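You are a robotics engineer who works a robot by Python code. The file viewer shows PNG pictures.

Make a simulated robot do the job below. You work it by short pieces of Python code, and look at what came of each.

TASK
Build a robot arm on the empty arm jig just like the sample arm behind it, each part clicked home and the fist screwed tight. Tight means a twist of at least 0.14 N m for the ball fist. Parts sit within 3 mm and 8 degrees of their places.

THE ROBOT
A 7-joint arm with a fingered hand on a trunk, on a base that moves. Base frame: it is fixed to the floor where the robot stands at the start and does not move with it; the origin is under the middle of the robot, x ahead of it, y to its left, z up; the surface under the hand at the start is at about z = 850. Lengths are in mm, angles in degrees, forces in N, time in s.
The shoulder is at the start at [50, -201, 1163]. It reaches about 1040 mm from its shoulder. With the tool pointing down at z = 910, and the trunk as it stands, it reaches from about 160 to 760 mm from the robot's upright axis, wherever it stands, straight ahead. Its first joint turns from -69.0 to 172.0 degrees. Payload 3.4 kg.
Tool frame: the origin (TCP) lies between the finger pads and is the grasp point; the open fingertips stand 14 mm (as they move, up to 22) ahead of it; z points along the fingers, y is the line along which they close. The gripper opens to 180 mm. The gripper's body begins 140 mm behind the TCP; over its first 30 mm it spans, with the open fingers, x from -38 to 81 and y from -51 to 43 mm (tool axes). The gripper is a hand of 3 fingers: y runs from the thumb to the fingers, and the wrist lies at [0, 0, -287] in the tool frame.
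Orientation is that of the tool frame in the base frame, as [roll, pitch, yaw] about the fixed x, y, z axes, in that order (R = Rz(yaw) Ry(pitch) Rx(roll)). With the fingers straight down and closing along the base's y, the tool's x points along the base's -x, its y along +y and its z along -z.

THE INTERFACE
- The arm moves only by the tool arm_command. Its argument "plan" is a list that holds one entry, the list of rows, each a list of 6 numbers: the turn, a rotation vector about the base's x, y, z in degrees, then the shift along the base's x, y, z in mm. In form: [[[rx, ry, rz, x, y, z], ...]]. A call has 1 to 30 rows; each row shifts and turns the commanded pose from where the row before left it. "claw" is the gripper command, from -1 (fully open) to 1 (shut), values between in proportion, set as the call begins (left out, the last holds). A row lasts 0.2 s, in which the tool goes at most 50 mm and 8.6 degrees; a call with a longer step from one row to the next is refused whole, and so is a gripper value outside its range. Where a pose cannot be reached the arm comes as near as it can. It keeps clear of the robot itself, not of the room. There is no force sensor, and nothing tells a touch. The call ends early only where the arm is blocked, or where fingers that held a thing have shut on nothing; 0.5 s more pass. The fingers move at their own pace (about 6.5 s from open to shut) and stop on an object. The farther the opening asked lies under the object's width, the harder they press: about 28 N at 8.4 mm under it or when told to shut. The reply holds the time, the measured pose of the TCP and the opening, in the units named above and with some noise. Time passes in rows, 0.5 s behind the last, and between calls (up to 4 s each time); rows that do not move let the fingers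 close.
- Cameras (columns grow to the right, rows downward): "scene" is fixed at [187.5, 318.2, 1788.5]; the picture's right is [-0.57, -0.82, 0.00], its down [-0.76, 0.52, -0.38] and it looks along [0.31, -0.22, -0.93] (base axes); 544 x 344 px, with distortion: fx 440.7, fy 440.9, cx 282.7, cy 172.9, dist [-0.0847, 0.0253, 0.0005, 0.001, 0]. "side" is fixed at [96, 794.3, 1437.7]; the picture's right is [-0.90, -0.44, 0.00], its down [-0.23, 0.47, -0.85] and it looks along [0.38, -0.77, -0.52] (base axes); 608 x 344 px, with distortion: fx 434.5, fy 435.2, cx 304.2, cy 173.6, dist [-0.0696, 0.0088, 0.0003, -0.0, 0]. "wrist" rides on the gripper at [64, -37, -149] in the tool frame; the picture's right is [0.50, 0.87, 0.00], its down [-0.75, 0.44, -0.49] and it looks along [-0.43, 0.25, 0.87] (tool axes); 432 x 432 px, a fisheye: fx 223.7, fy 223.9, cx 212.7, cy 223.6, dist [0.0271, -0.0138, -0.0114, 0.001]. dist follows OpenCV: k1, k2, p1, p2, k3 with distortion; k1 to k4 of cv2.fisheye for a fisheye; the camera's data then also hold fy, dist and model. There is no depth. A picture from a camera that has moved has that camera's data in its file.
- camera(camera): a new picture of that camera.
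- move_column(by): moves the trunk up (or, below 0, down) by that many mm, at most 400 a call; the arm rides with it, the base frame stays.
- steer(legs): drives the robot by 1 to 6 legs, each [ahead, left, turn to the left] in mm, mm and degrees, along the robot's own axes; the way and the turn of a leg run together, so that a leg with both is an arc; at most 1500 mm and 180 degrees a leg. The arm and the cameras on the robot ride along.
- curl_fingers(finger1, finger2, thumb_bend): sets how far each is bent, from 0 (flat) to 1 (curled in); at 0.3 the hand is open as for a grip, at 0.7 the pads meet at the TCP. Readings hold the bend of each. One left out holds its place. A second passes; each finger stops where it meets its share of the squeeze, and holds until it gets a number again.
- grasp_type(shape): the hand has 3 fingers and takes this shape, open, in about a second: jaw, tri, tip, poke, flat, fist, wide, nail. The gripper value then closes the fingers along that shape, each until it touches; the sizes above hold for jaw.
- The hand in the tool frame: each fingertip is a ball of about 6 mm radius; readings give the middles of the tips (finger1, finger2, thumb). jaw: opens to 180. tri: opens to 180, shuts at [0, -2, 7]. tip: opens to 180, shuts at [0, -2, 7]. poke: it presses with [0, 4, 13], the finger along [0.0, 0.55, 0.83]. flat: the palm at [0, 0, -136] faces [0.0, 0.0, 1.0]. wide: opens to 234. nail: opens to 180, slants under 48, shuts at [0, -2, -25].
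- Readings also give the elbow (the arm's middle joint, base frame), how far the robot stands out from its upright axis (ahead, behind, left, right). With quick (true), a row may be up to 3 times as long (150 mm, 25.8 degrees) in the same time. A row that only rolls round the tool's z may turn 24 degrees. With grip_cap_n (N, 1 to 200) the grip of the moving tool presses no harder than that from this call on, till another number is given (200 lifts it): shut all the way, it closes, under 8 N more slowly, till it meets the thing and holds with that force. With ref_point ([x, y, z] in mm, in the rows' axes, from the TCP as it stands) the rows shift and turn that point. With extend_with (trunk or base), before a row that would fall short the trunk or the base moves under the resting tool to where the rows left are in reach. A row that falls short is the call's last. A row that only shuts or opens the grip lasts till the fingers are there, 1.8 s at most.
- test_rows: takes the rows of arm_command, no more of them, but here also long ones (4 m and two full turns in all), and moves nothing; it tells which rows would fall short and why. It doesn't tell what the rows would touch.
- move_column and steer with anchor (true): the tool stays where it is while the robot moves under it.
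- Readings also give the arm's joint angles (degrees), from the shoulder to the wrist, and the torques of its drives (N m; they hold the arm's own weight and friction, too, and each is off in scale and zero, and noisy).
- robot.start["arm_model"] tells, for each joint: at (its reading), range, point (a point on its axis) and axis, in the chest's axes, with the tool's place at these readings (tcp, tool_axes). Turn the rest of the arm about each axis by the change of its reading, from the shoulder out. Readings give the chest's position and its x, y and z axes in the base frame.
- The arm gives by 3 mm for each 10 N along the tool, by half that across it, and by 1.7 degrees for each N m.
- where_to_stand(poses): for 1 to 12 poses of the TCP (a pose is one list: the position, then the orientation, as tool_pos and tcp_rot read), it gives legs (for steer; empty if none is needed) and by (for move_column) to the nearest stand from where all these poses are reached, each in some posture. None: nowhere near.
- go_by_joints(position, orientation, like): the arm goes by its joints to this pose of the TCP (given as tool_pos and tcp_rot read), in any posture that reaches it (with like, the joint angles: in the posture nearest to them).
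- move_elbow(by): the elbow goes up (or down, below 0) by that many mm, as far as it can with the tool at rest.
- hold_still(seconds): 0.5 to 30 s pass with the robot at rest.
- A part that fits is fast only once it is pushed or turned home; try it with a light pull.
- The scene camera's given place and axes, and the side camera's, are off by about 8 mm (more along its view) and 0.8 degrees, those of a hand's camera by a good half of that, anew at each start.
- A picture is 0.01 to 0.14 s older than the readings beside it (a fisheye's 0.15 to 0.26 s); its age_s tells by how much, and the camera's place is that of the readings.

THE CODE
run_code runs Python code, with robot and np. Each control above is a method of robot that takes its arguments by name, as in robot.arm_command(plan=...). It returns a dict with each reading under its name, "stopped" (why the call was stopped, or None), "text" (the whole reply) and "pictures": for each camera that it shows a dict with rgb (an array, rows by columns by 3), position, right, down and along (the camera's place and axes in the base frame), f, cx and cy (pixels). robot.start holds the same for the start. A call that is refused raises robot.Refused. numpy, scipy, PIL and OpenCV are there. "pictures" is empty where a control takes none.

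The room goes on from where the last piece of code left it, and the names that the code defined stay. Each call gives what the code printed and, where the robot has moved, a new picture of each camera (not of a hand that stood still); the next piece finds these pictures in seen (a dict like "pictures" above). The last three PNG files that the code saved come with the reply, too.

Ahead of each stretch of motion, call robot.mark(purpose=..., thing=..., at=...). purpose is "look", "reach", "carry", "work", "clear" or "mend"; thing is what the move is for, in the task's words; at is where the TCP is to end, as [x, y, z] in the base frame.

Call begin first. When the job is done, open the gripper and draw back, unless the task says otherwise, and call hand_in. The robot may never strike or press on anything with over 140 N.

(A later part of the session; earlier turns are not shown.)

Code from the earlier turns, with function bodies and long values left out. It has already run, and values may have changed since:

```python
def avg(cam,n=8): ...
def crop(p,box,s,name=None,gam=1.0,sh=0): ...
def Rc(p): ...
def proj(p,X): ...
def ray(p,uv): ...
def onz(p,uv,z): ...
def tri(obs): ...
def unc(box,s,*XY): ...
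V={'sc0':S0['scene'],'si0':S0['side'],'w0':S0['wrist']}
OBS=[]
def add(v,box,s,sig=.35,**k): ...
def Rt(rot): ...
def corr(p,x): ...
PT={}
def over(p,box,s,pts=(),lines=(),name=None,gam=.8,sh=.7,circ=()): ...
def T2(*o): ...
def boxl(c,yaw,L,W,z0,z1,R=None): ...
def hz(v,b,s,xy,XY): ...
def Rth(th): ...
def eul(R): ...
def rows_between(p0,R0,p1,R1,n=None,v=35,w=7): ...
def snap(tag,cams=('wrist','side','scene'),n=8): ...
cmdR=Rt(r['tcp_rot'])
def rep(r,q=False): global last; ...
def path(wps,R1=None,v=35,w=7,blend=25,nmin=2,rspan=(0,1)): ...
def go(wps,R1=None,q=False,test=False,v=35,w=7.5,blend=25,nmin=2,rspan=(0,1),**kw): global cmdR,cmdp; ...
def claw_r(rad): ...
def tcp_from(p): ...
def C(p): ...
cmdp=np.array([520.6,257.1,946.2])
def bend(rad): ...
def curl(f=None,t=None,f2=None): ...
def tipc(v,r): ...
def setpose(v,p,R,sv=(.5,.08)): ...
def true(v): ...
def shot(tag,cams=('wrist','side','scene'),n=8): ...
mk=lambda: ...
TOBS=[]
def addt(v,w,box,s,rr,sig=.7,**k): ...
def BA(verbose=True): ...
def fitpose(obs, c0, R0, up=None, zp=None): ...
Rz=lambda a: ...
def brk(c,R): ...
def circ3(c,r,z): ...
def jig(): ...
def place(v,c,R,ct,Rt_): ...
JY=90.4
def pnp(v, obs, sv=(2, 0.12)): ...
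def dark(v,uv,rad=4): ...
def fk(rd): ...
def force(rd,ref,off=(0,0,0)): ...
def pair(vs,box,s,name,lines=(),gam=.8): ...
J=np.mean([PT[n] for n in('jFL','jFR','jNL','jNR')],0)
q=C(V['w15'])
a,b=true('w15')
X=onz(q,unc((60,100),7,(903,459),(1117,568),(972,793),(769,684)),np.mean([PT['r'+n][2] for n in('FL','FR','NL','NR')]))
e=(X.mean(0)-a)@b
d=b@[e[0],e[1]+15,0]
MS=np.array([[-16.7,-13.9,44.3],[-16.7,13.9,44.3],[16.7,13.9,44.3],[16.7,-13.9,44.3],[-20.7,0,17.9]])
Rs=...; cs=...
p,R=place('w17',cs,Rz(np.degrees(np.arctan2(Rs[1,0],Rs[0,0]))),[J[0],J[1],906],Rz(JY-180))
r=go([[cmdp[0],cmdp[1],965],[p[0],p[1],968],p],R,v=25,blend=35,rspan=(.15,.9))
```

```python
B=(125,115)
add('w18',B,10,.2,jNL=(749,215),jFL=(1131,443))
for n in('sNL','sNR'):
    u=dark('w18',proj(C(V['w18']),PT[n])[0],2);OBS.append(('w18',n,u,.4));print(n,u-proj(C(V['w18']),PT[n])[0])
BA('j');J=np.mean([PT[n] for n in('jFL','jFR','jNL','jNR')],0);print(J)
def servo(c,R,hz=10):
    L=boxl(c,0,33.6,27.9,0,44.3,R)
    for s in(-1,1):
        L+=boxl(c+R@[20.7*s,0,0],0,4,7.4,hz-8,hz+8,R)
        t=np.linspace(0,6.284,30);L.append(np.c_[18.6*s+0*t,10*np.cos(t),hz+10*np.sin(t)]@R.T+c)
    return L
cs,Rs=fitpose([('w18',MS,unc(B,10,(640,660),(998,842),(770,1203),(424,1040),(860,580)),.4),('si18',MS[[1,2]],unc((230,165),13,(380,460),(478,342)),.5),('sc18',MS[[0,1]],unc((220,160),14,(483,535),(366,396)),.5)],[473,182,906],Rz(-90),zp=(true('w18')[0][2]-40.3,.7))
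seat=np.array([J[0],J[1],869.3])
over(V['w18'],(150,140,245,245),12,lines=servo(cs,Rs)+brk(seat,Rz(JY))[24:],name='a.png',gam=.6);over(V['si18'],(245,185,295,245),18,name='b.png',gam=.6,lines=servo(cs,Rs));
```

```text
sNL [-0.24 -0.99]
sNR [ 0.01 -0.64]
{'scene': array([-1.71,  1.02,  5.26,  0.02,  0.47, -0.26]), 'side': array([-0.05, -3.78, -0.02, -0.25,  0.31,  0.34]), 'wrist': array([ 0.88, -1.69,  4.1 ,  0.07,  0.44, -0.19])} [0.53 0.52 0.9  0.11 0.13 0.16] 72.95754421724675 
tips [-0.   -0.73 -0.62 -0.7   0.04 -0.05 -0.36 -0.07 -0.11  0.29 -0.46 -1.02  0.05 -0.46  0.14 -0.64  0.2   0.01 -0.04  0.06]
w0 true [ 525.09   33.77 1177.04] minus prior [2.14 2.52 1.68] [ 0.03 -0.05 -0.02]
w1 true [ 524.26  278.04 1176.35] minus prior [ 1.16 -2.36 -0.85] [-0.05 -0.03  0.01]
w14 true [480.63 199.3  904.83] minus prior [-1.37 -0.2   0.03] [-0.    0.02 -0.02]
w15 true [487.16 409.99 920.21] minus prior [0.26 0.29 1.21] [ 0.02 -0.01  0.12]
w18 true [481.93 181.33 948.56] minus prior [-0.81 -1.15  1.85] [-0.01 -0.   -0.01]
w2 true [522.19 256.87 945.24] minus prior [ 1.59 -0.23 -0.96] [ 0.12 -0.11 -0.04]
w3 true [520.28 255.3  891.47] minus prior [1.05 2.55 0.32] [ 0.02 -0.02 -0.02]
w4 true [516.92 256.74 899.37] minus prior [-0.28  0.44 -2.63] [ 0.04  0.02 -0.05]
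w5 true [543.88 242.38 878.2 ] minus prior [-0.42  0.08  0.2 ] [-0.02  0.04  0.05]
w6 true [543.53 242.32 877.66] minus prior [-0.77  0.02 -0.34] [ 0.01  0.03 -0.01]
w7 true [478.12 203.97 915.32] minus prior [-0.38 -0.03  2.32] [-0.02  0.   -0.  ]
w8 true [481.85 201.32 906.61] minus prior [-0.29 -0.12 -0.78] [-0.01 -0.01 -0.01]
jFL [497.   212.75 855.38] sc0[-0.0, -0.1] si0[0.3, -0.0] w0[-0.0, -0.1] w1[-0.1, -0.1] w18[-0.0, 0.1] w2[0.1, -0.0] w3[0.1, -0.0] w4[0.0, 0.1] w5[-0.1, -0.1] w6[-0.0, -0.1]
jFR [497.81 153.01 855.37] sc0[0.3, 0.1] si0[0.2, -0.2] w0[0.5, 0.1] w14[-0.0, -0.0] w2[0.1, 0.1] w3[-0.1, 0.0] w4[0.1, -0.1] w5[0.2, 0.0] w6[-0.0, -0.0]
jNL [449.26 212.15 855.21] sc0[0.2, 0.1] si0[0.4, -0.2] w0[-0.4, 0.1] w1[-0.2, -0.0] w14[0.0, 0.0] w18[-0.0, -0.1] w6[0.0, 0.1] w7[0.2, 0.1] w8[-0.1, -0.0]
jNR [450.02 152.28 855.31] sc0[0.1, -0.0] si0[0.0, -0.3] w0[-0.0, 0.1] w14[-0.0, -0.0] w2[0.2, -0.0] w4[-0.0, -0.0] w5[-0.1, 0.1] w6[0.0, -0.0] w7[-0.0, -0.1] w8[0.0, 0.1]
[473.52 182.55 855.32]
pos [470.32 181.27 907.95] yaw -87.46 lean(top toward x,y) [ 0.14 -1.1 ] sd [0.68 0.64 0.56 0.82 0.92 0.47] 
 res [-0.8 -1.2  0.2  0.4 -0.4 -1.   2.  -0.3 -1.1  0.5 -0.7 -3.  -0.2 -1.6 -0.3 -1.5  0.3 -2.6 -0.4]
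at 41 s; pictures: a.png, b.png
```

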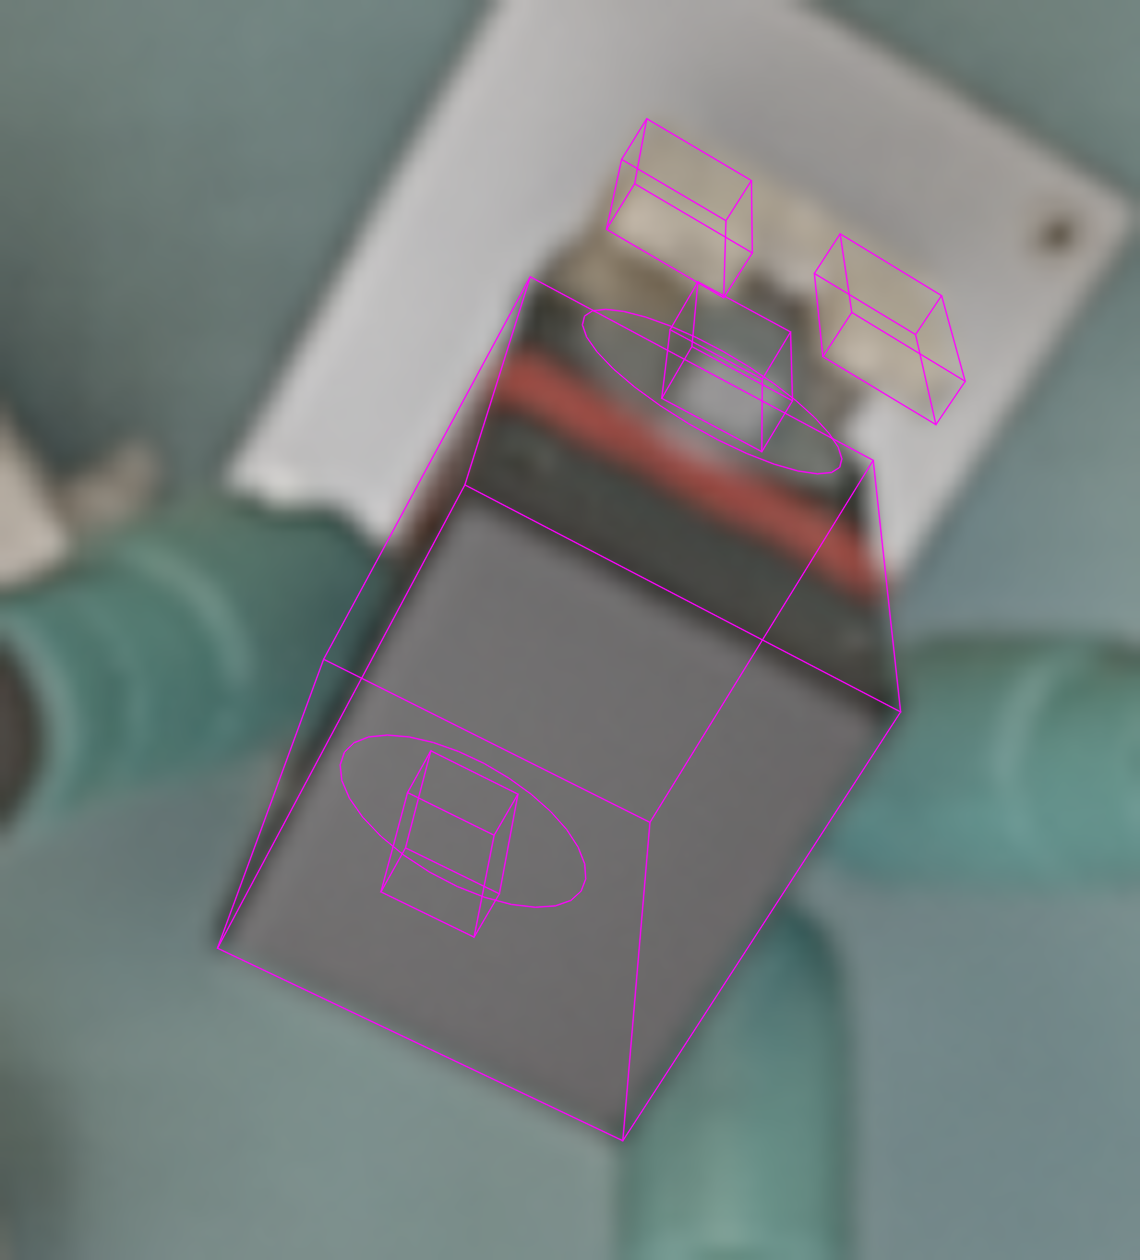

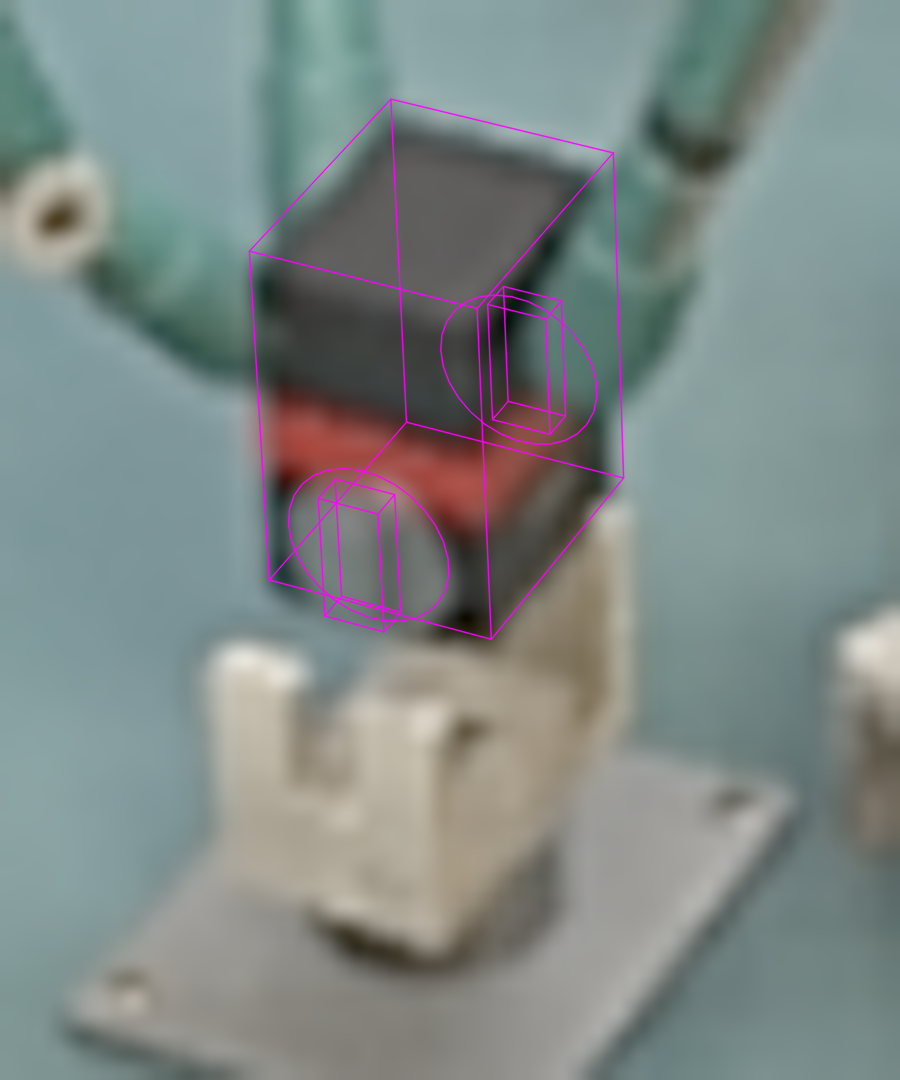

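```python
shot(19)
for n in('jNL','jFL'):
    u=proj(C(V['w18']),PT[n])[0];print(u,dark('w18',u),dark('w19',u))
print(V['w18']['age_s'],V['w19']['age_s'],V['w18']['raw']['position'],V['w19']['raw']['position'])
pair(['w18','w19'],(150,125,250,245),8,'a.png',gam=.6);pair(['si18','si19'],(245,185,295,245),15,'b.png',brk(seat,Rz(JY))[12:],gam=.6)
over(V['w19'],(90,20,420,340),4,pts=mk(),name='c.png',gam=.7);
```

```text
[199.41 135.98] [199.47 136.12] [199.43 136.12]
[237.62 158.95] [237.62 159.12] [237.62 159.12]
0.245 0.245 [ 440.9  243.3 1096.3] [ 440.9  243.3 1096.3]
at 41 s; pictures: a.png, b.png, c.png
```

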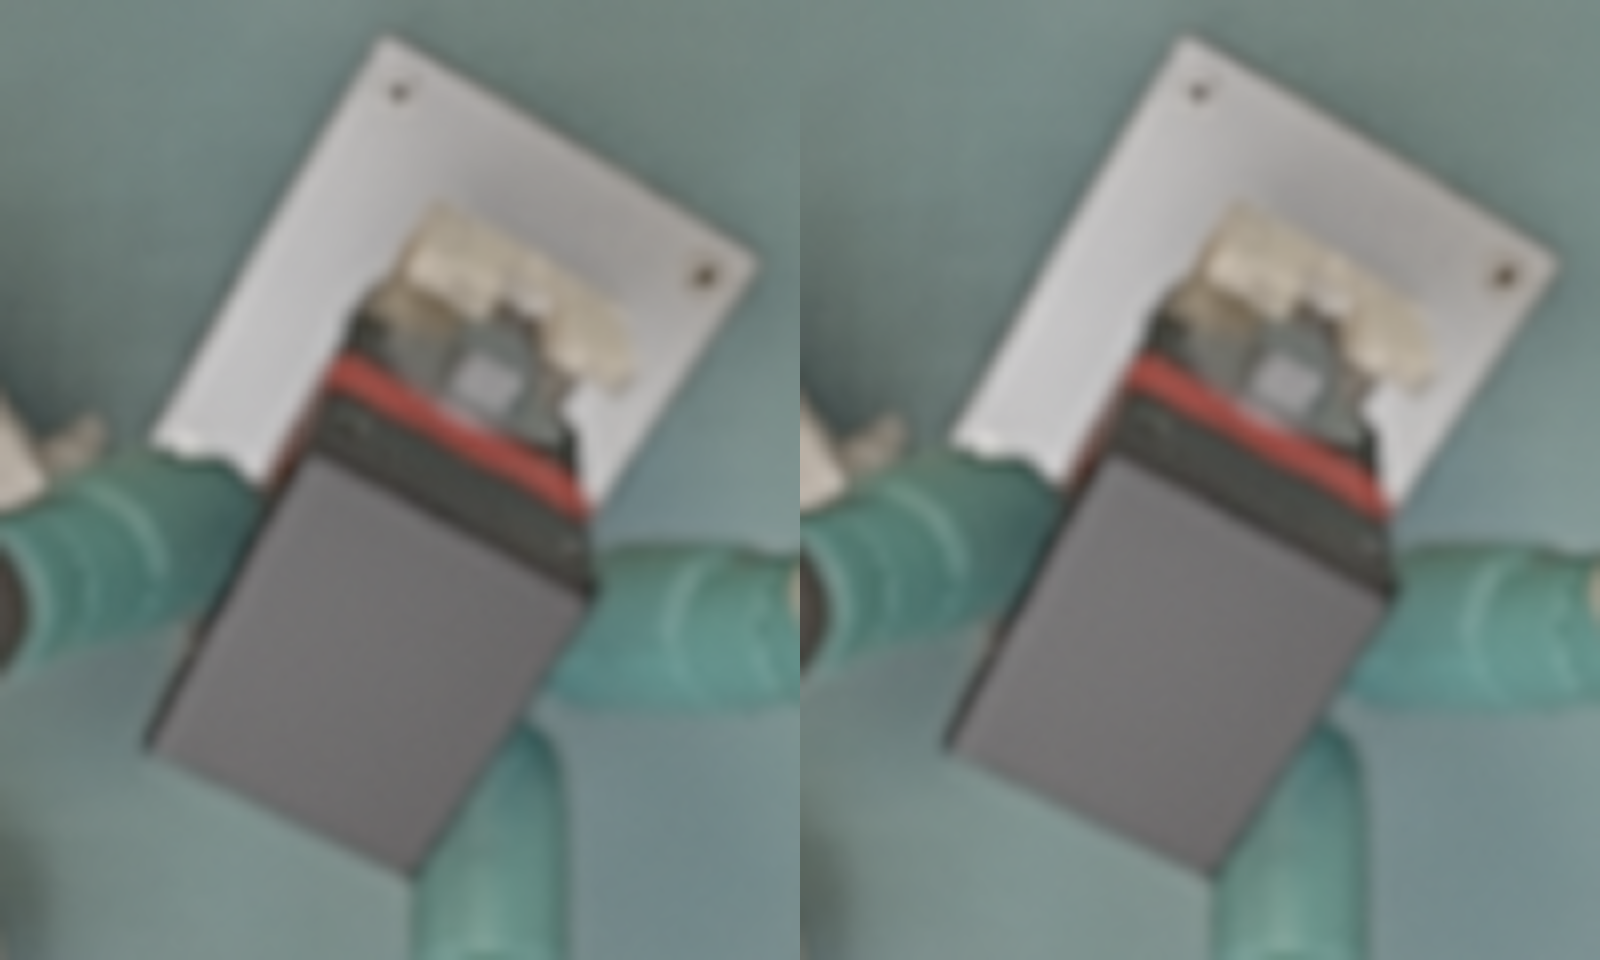

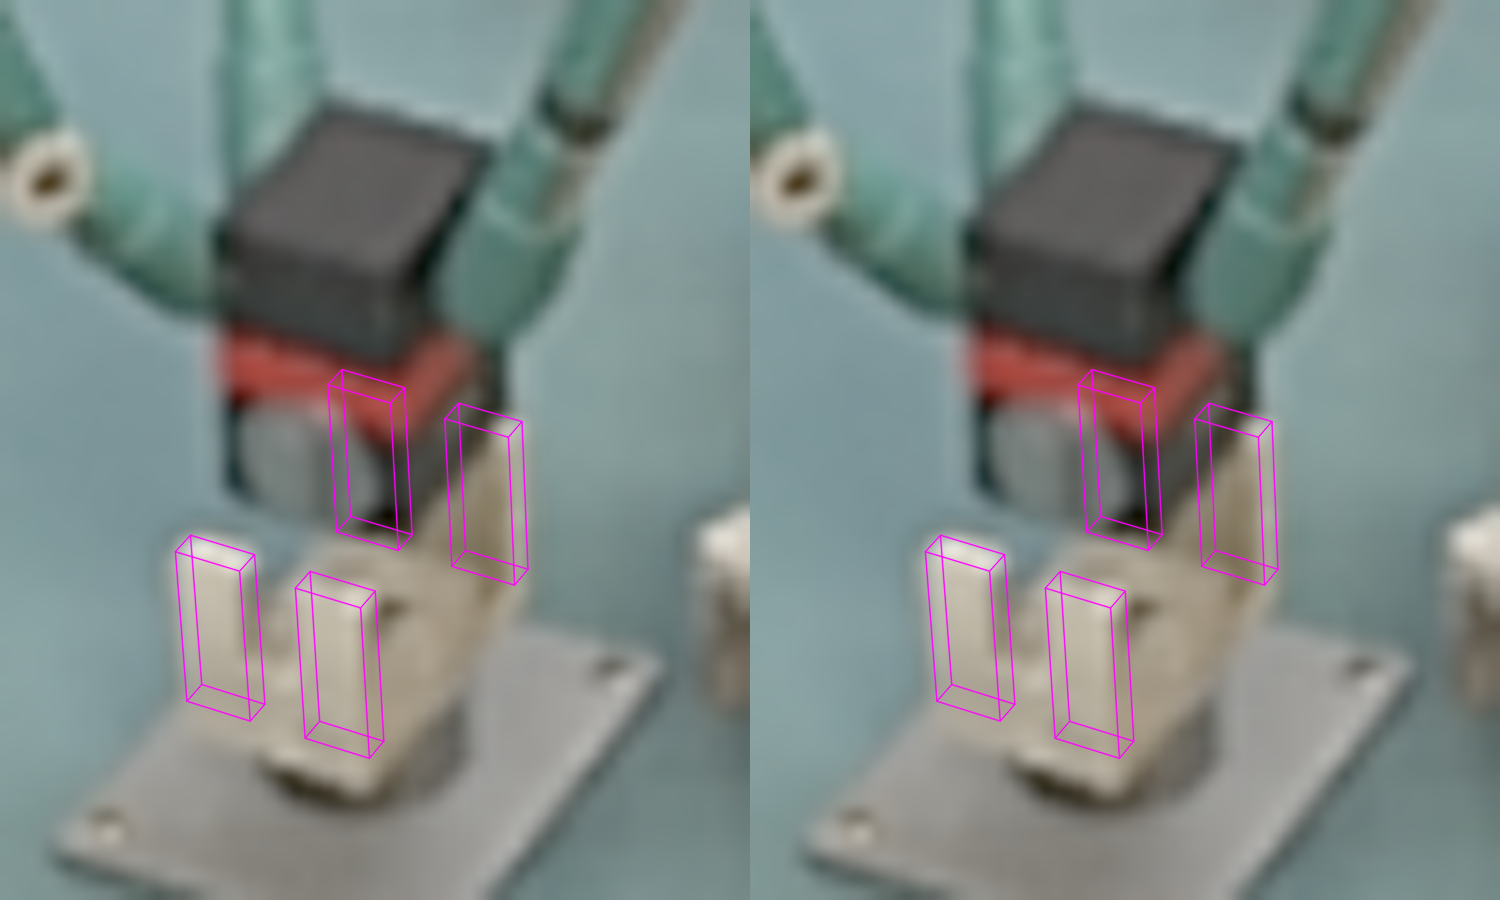

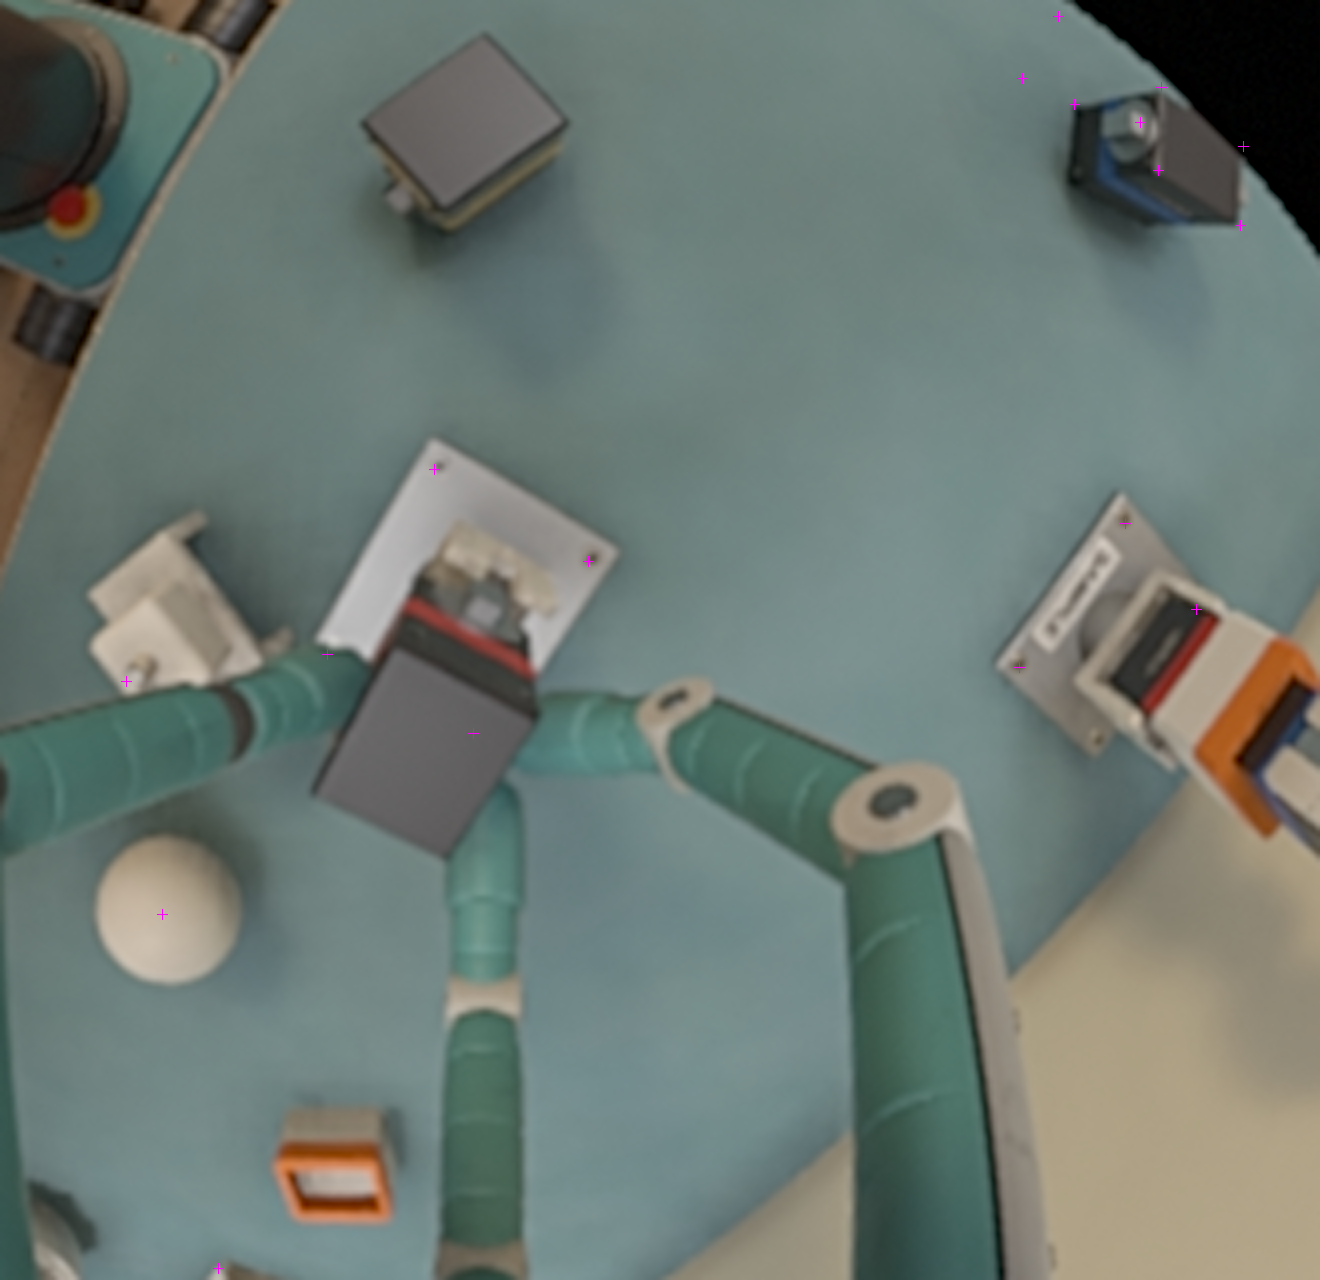

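```python
def go(wps,R1=None,q=False,test=False,v=35,w=7.5,blend=25,nmin=2,rspan=(0,1),rest=0,**kw):
    global cmdp,cmdR
    if np.ndim(wps)==1:wps=[wps]
    rows,p,R=path(wps,R1,v,w,blend,nmin,rspan);rows=np.vstack([rows,np.zeros((rest,6))])
    assert len(rows)<=30,len(rows)
    if test: print(robot.test_rows(plan=[rows.tolist()])['text']);return
    r=robot.arm_command(plan=[rows.tolist()],**kw);cmdp=p;cmdR=R;rep(r,q);return r
for v in('w1','w2','w4','w7','w15','w18'):V[v]['sv']=(2.5,.15)
for v in('w5','w6','w8','w14'):V[v]['sv']=(.6,.12)
TOBS[:]=[o for o in TOBS if o[1]!='w4']
add('w18',(90,20),4,.4,ball=(168,909),sNL=(1124,517),sNR=(1019,663),bN=(1139,122))
BA(False);J=np.mean([PT[n] for n in('jFL','jFR','jNL','jNR')],0);print(J);seat=np.array([J[0],J[1],J[2]+14])
cs,Rs=fitpose([('w18',MS,unc(B,10,(640,660),(998,842),(770,1203),(424,1040),(860,580)),.4)],[473,182,906],Rz(-90),zp=(true('w18')[0][2]-40.5,.5))
a,_=true('w18');ys=np.degrees(np.arctan2(Rs[1,0],Rs[0,0]));dR=Rz(JY-180-ys)
p=np.array([J[0],J[1],seat[2]+33])+dR@(a-cs)+[0,.3,0];print(p)
r=go(p,dR@cmdR,v=3,w=2,rest=1)
shot(20)
over(V['w20'],(125,115,265,255),10,pts=mk(),name='a.png',gam=.6);
tg=np.array([J[0],J[1],seat[2]+33])
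over(V['si20'],(245,185,295,245),18,name='b.png',gam=.6,lines=servo(tg,Rz(JY))[:6]);over(V['sc20'],(230,170,280,220),18,name='c.png',gam=.6,lines=servo(tg,Rz(JY))[:6]);
```

```text
{'scene': array([-1.71,  0.63,  5.98,  0.02,  0.45, -0.24]), 'side': array([-0.5 , -4.48,  0.62, -0.29,  0.31,  0.35]), 'wrist': array([ 0.91, -1.74,  4.07,  0.06,  0.44, -0.17])} [0.55 0.53 0.91 0.11 0.13 0.17] 65.78385349762863 
tips [ 0.02 -0.7  -0.6  -0.68 -0.45 -0.98  0.04 -0.42  0.14 -0.62  0.17  0.02 -0.04  0.05]
w0 true [ 525.54   33.8  1176.84] minus prior [2.59 2.55 1.47] [ 0.03 -0.06 -0.02]
w1 true [ 524.76  277.83 1176.11] minus prior [ 1.66 -2.57 -1.09] [-0.04 -0.05  0.03]
w14 true [481.23 199.33 904.93] minus prior [-0.77 -0.17  0.13] [-0.    0.06 -0.03]
w15 true [487.76 409.77 920.39] minus prior [0.86 0.07 1.39] [0.05 0.02 0.21]
w18 true [482.34 181.33 948.87] minus prior [-0.4  -1.15  2.16] [-0.03 -0.03 -0.06]
w2 true [522.73 256.71 945.2 ] minus prior [ 2.13 -0.39 -1.  ] [ 0.15 -0.09 -0.03]
w3 true [520.81 255.22 891.52] minus prior [1.57 2.47 0.37] [ 0.02 -0.02 -0.01]
w4 true [517.45 256.68 899.37] minus prior [ 0.25  0.38 -2.63] [ 0.02  0.   -0.06]
w5 true [544.35 242.24 878.16] minus prior [ 0.05 -0.06  0.16] [-0.03  0.02  0.06]
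w6 true [544.04 242.3  877.81] minus prior [-0.26 -0.   -0.19] [ 0.02  0.02 -0.01]
w7 true [478.69 204.05 915.6 ] minus prior [0.19 0.05 2.6 ] [-0.07  0.03 -0.  ]
w8 true [482.41 201.37 906.98] minus prior [ 0.27 -0.07 -0.41] [-0.03 -0.02 -0.01]
[474.05 182.6  855.49]
pos [470.77 181.61 908.6 ] yaw -87.66 lean(top toward x,y) [ 0.11 -1.41] sd [0.65 0.61 0.46 0.81 0.88 0.49] 
 res [-0.7 -0.8  0.4  1.1 -0.5 -0.7  1.8 -0.1 -0.7  0.5  0.5]
[485.6  182.24 942.76]
t 41.9 stop None cmd [485.6  182.24 942.76] pos [481.7, 179.8, 941.7] err [-3.9  -2.44 -1.06] roterr [0.   0.4  0.22]
   gap 21.3 bend [0.68, 0.68, 0.61] tips [[9.4, 6.3, 7.4], [-7.8, 5.5, 8.4], [0.0, -28.7, 7.7]] 
   q [119.8, 36.0, -104.4, 125.5, 106.1, -79.5, 85.7] tq [17.7, -2.7, 13.44, -0.65, -0.7, 0.16, 0.36]
at 42 s; pictures: scene, wrist, side, a.png, b.png, c.png
```

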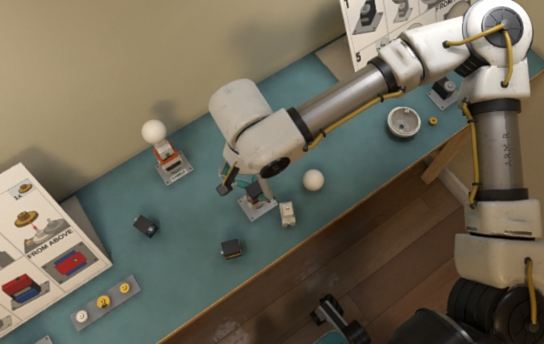

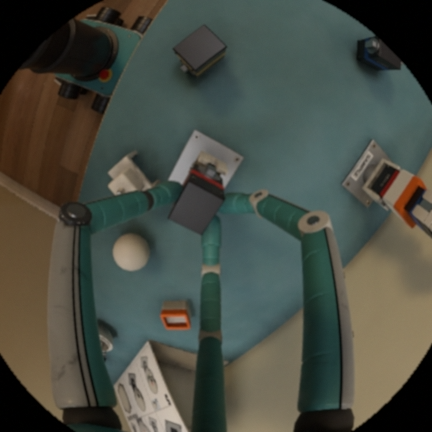

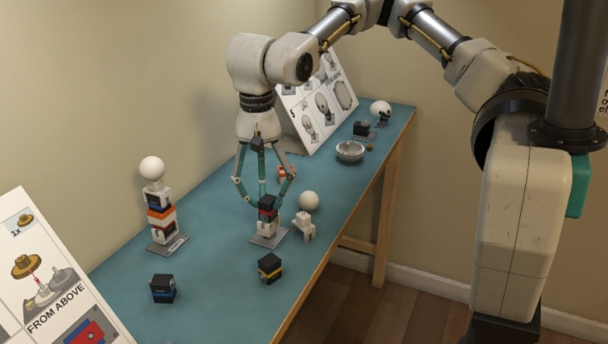

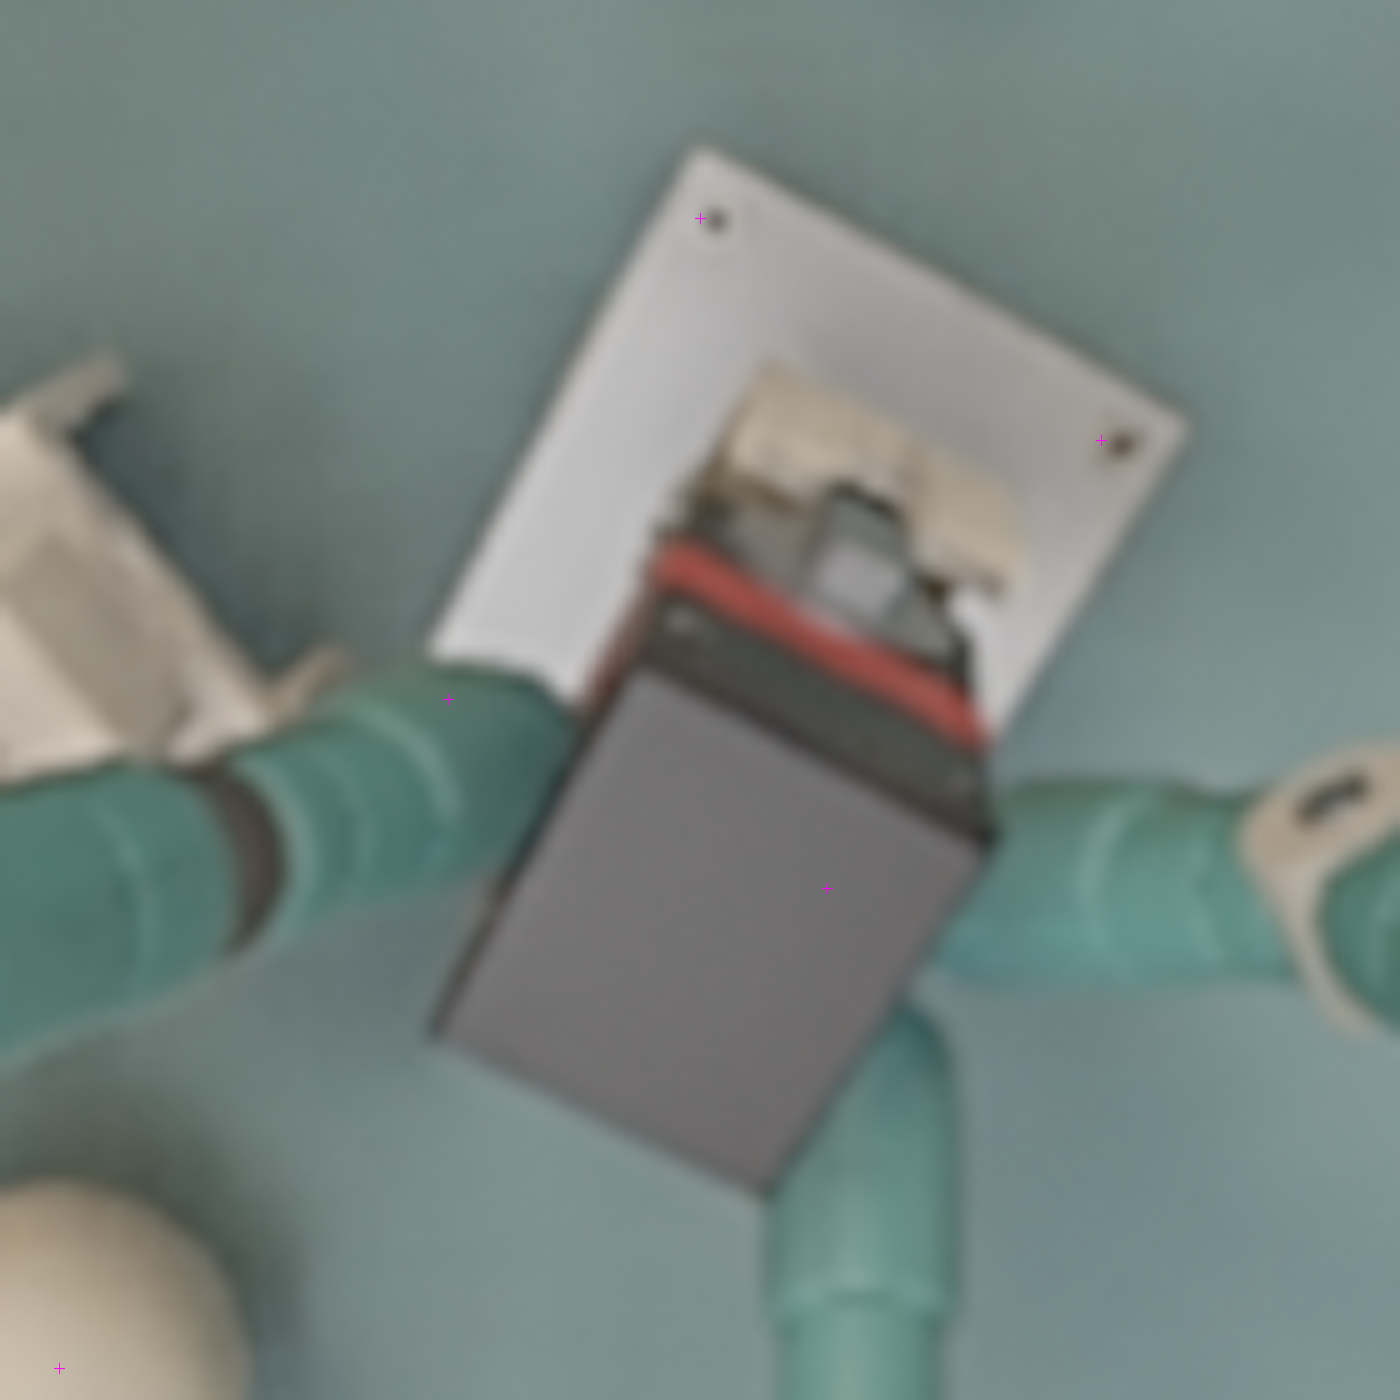

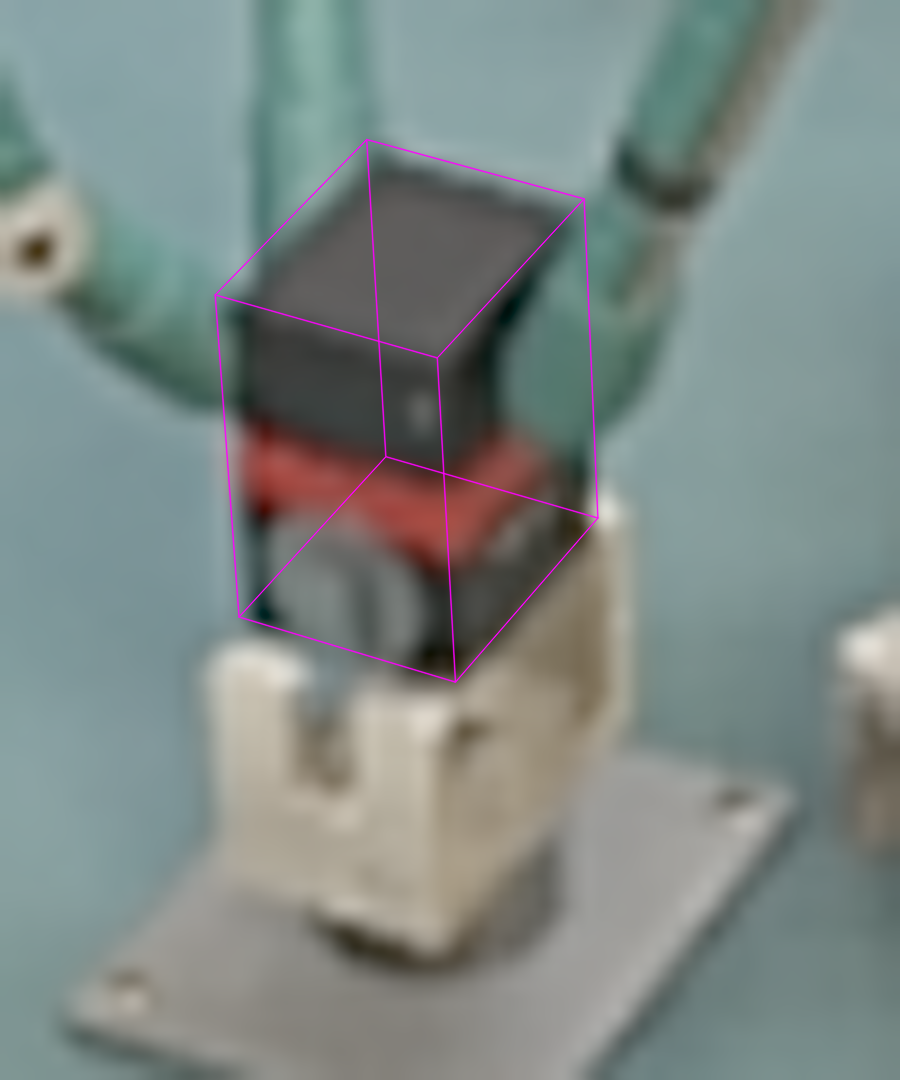

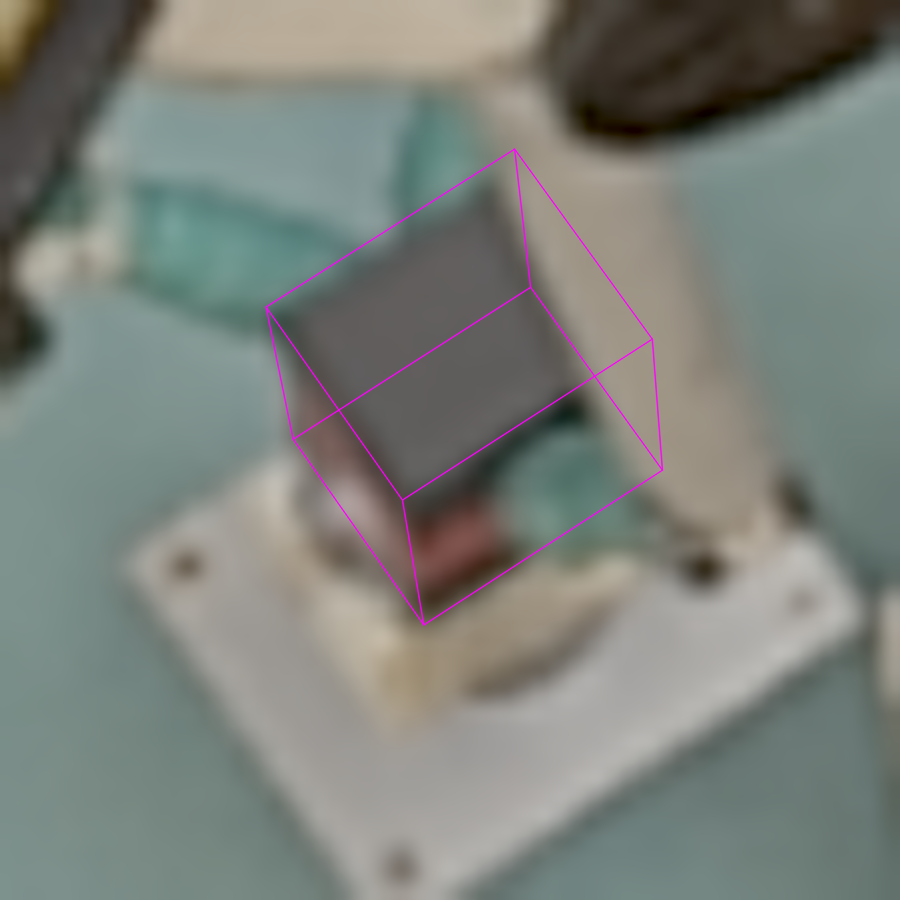

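```python
def lm(v,names,rad=3): return {n:dark(v,proj(C(V[v]),PT[n])[0],rad) for n in names}
o=lm('w20',['jNL','jFL','sNL','sNR']);print(o,unc(B,10,(716,219),(1120,445)))
pnp('w20',o)
cs,Rs=fitpose([('w20',MS,unc(B,10,(640,660),(998,842),(770,1203),(424,1040),(860,580)),.4)],[473,182,906],Rz(-90),zp=(true('w20')[0][2]-40.5,.5))
over(V['w20'],(180,140,240,205),20,lines=servo(cs,Rs)[:13]+brk(seat,Rz(JY))[24:],name='a.png',gam=.8,sh=1.2);crop(V['w20'],(180,140,240,205),20,'b.png',.9,1.5);
over(V['si0'],(180,270,225,320),18,name='c.png',gam=.6,lines=servo(np.r_[np.mean([PT['r'+n] for n in('FL','FR','NL','NR')],0)[:2],850.8],Rz(3.8))[:13]);
```

```text
{'jNL': array([196.18, 136.62]), 'jFL': array([236.62, 159.07]), 'sNL': array([373.57, 145.62]), 'sNR': array([347.57, 183.57])} [[196.15 136.45]
 [236.55 159.05]]
w20 true [484.09 181.5  940.9 ] minus cmd [-1.51 -0.74 -1.86] [-0.02  0.04  0.15] res [ 0.5  0.3 -0.7  0.4  0.2 -0.8  0.5 -1.2]
pos [472.5  182.12 900.63] yaw -89.39 lean(top toward x,y) [ 0.13 -1.43] sd [0.65 0.61 0.46 0.81 0.88 0.49] 
 res [-0.7 -0.8  0.4  1.1 -0.5 -0.7  1.9 -0.1 -0.7  0.5  0.5]
at 42 s; pictures: a.png, b.png, c.png
```

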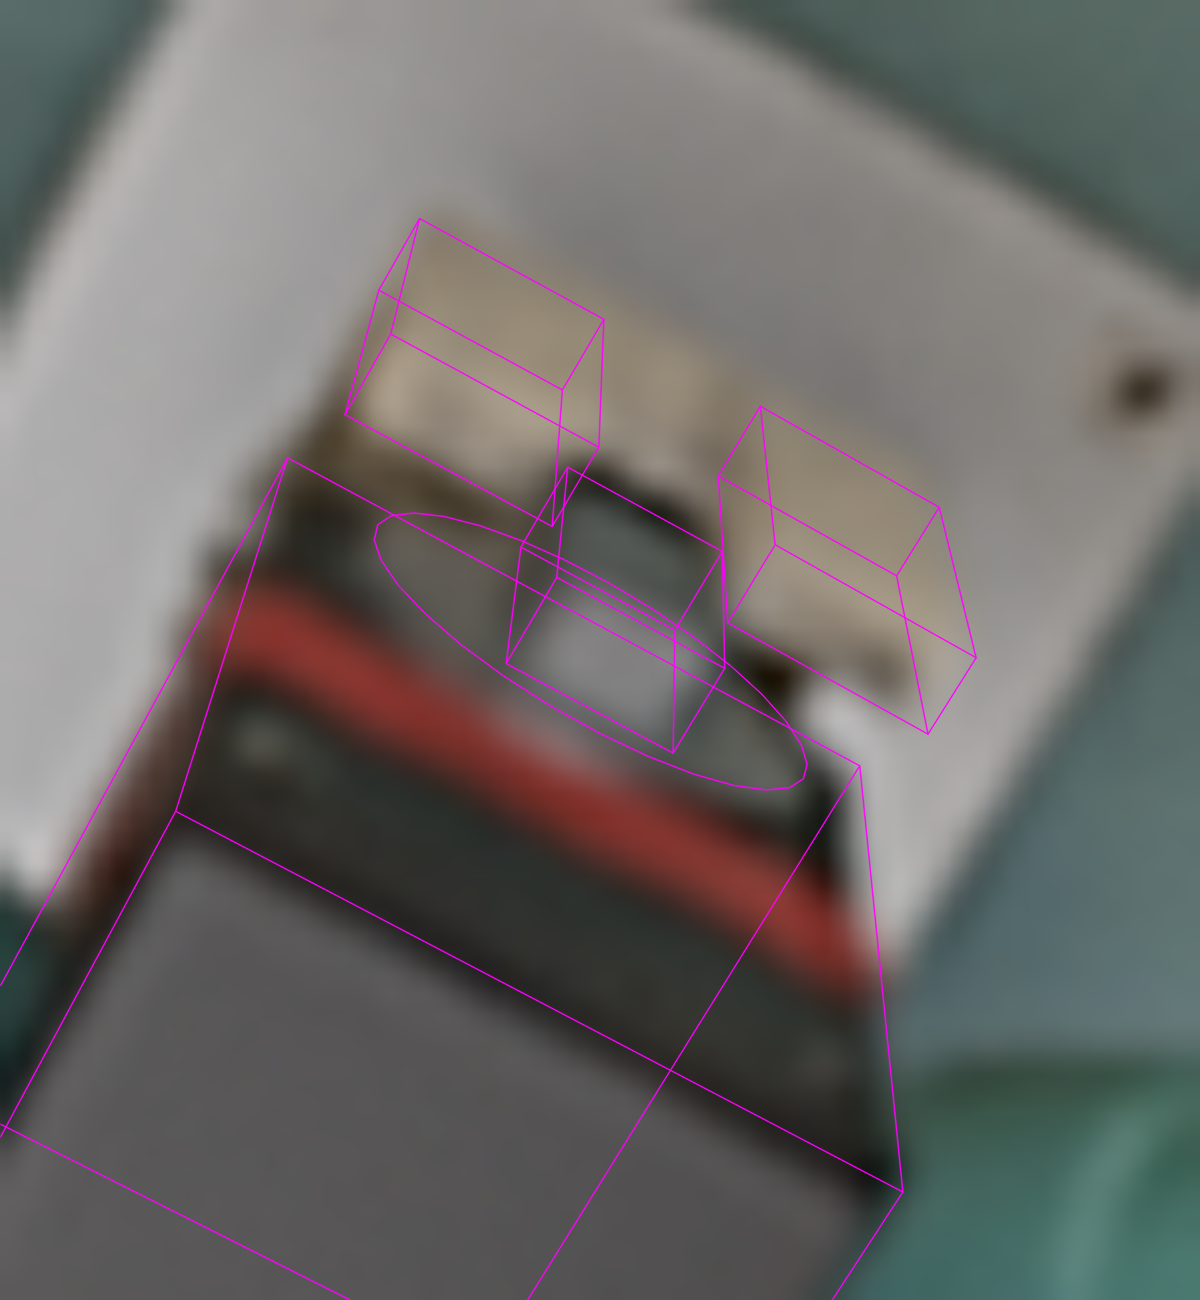

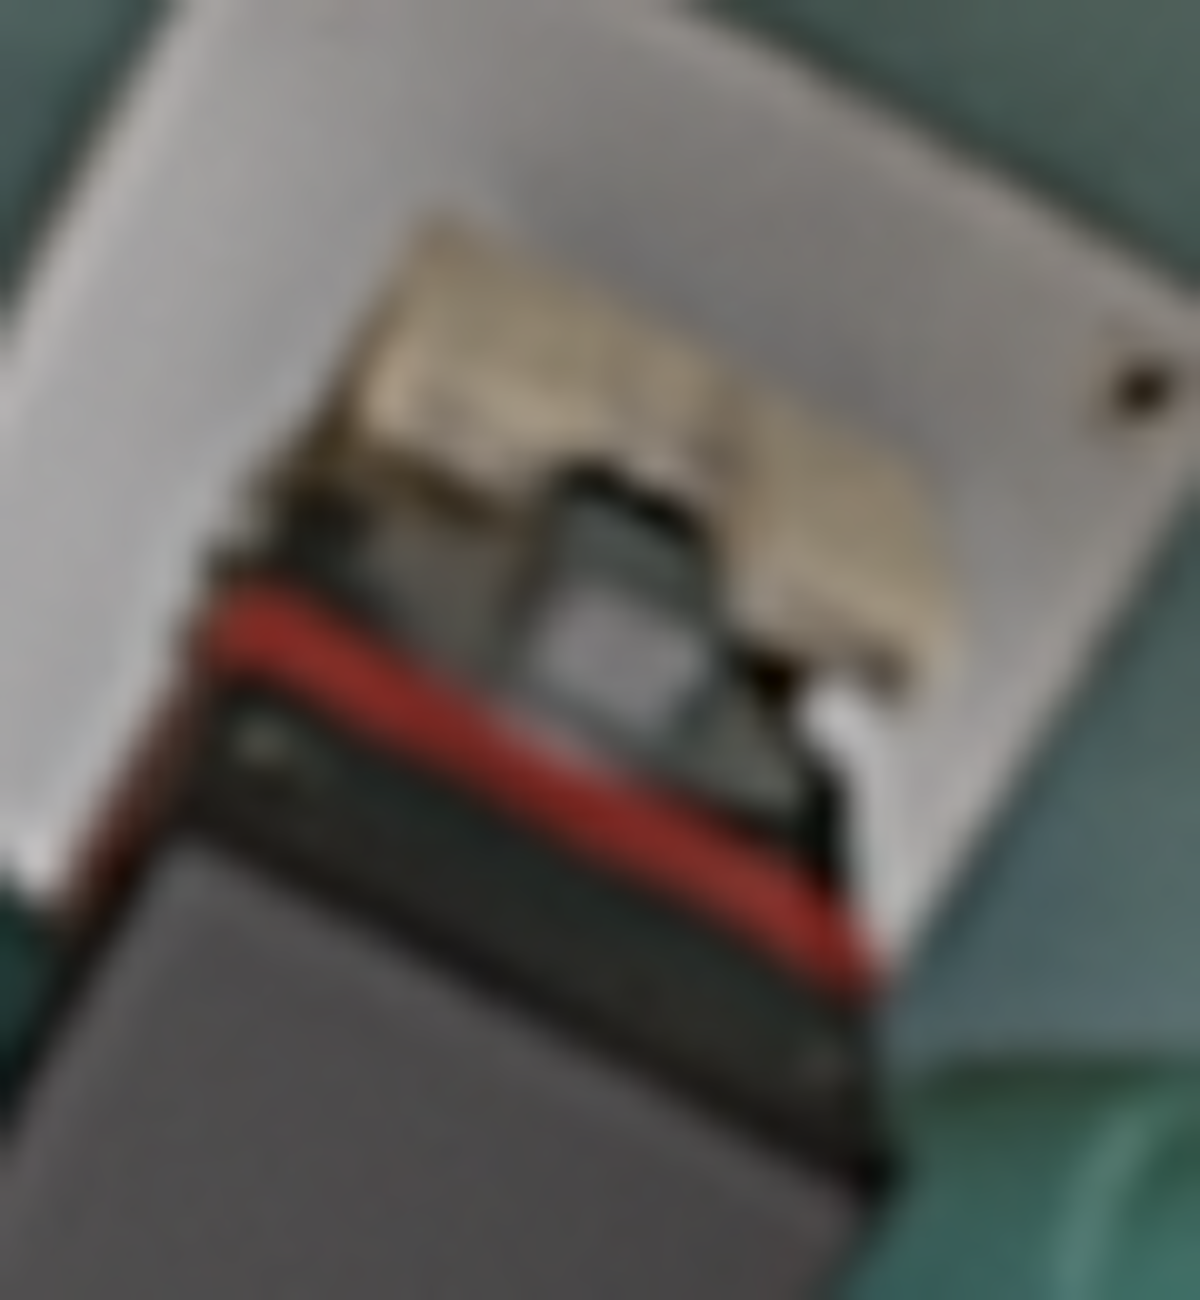

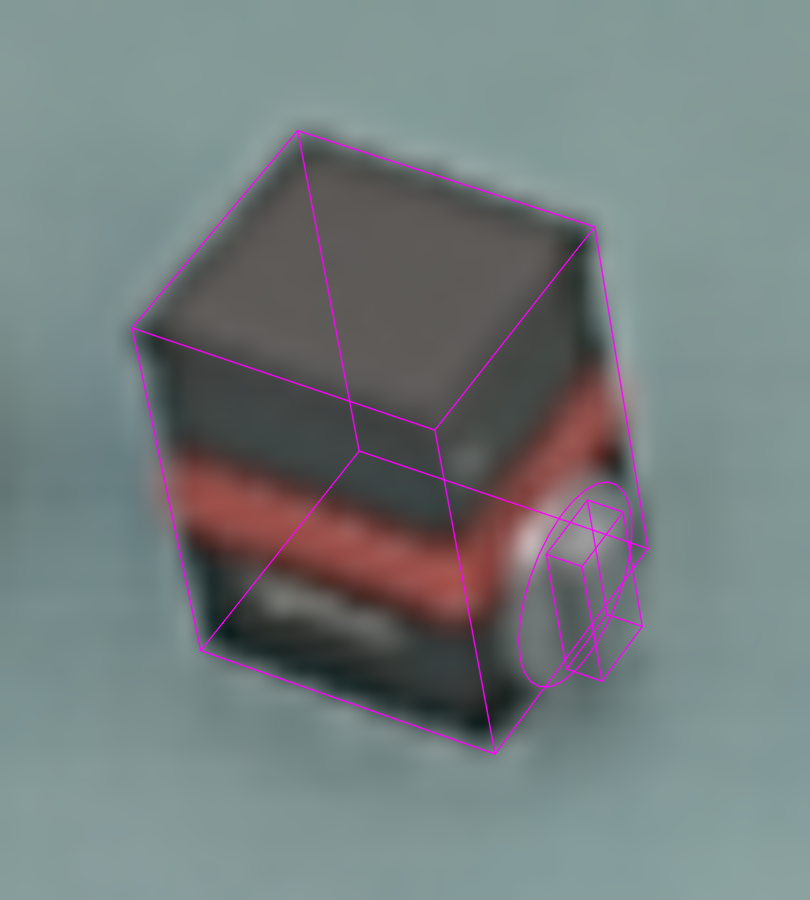

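```python
ref=r
r=go([cmdp+[1.35,.8,0],cmdp+[1.35,.8,-9]],v=1.8,blend=.5,rest=1);force(r,ref)
shot(21)
pnp('w21',lm('w21',['jNL','jFL','sNL','sNR']))
over(V['w21'],(125,115,265,255),10,lines=brk(seat,Rz(JY))[24:],name='a.png',gam=.6);
over(V['si21'],(245,185,295,245),18,name='b.png',gam=.6);
```

```text
t 43.8 stop None cmd [486.95 183.04 933.76] pos [483.3, 180.1, 936.5] err [-3.65 -2.94  2.74] roterr [0.   0.4  0.22]
   gap 21.1 bend [0.69, 0.68, 0.61] tips [[8.5, 5.4, 7.3], [-9.2, 4.8, 8.1], [0.1, -29.4, 8.2]] 
   q [119.6, 35.7, -105.4, 125.1, 105.6, -78.6, 85.4] tq [14.08, -3.25, 11.33, 0.09, -0.46, 0.95, 0.37]
   force on hand [-1.18 -2.59  8.66] dq7 torque 0.01 fk shift [ 3.07  0.61 -5.9 ]
w21 true [485.64 181.76 934.64] minus cmd [-1.3  -1.28  0.88] [ 0.   -0.01  0.05] res [ 0.4  0.3 -0.7 -0.1  0.6  0.1  0.4 -0.6]
at 44 s; pictures: scene, wrist, side, a.png, b.png
```

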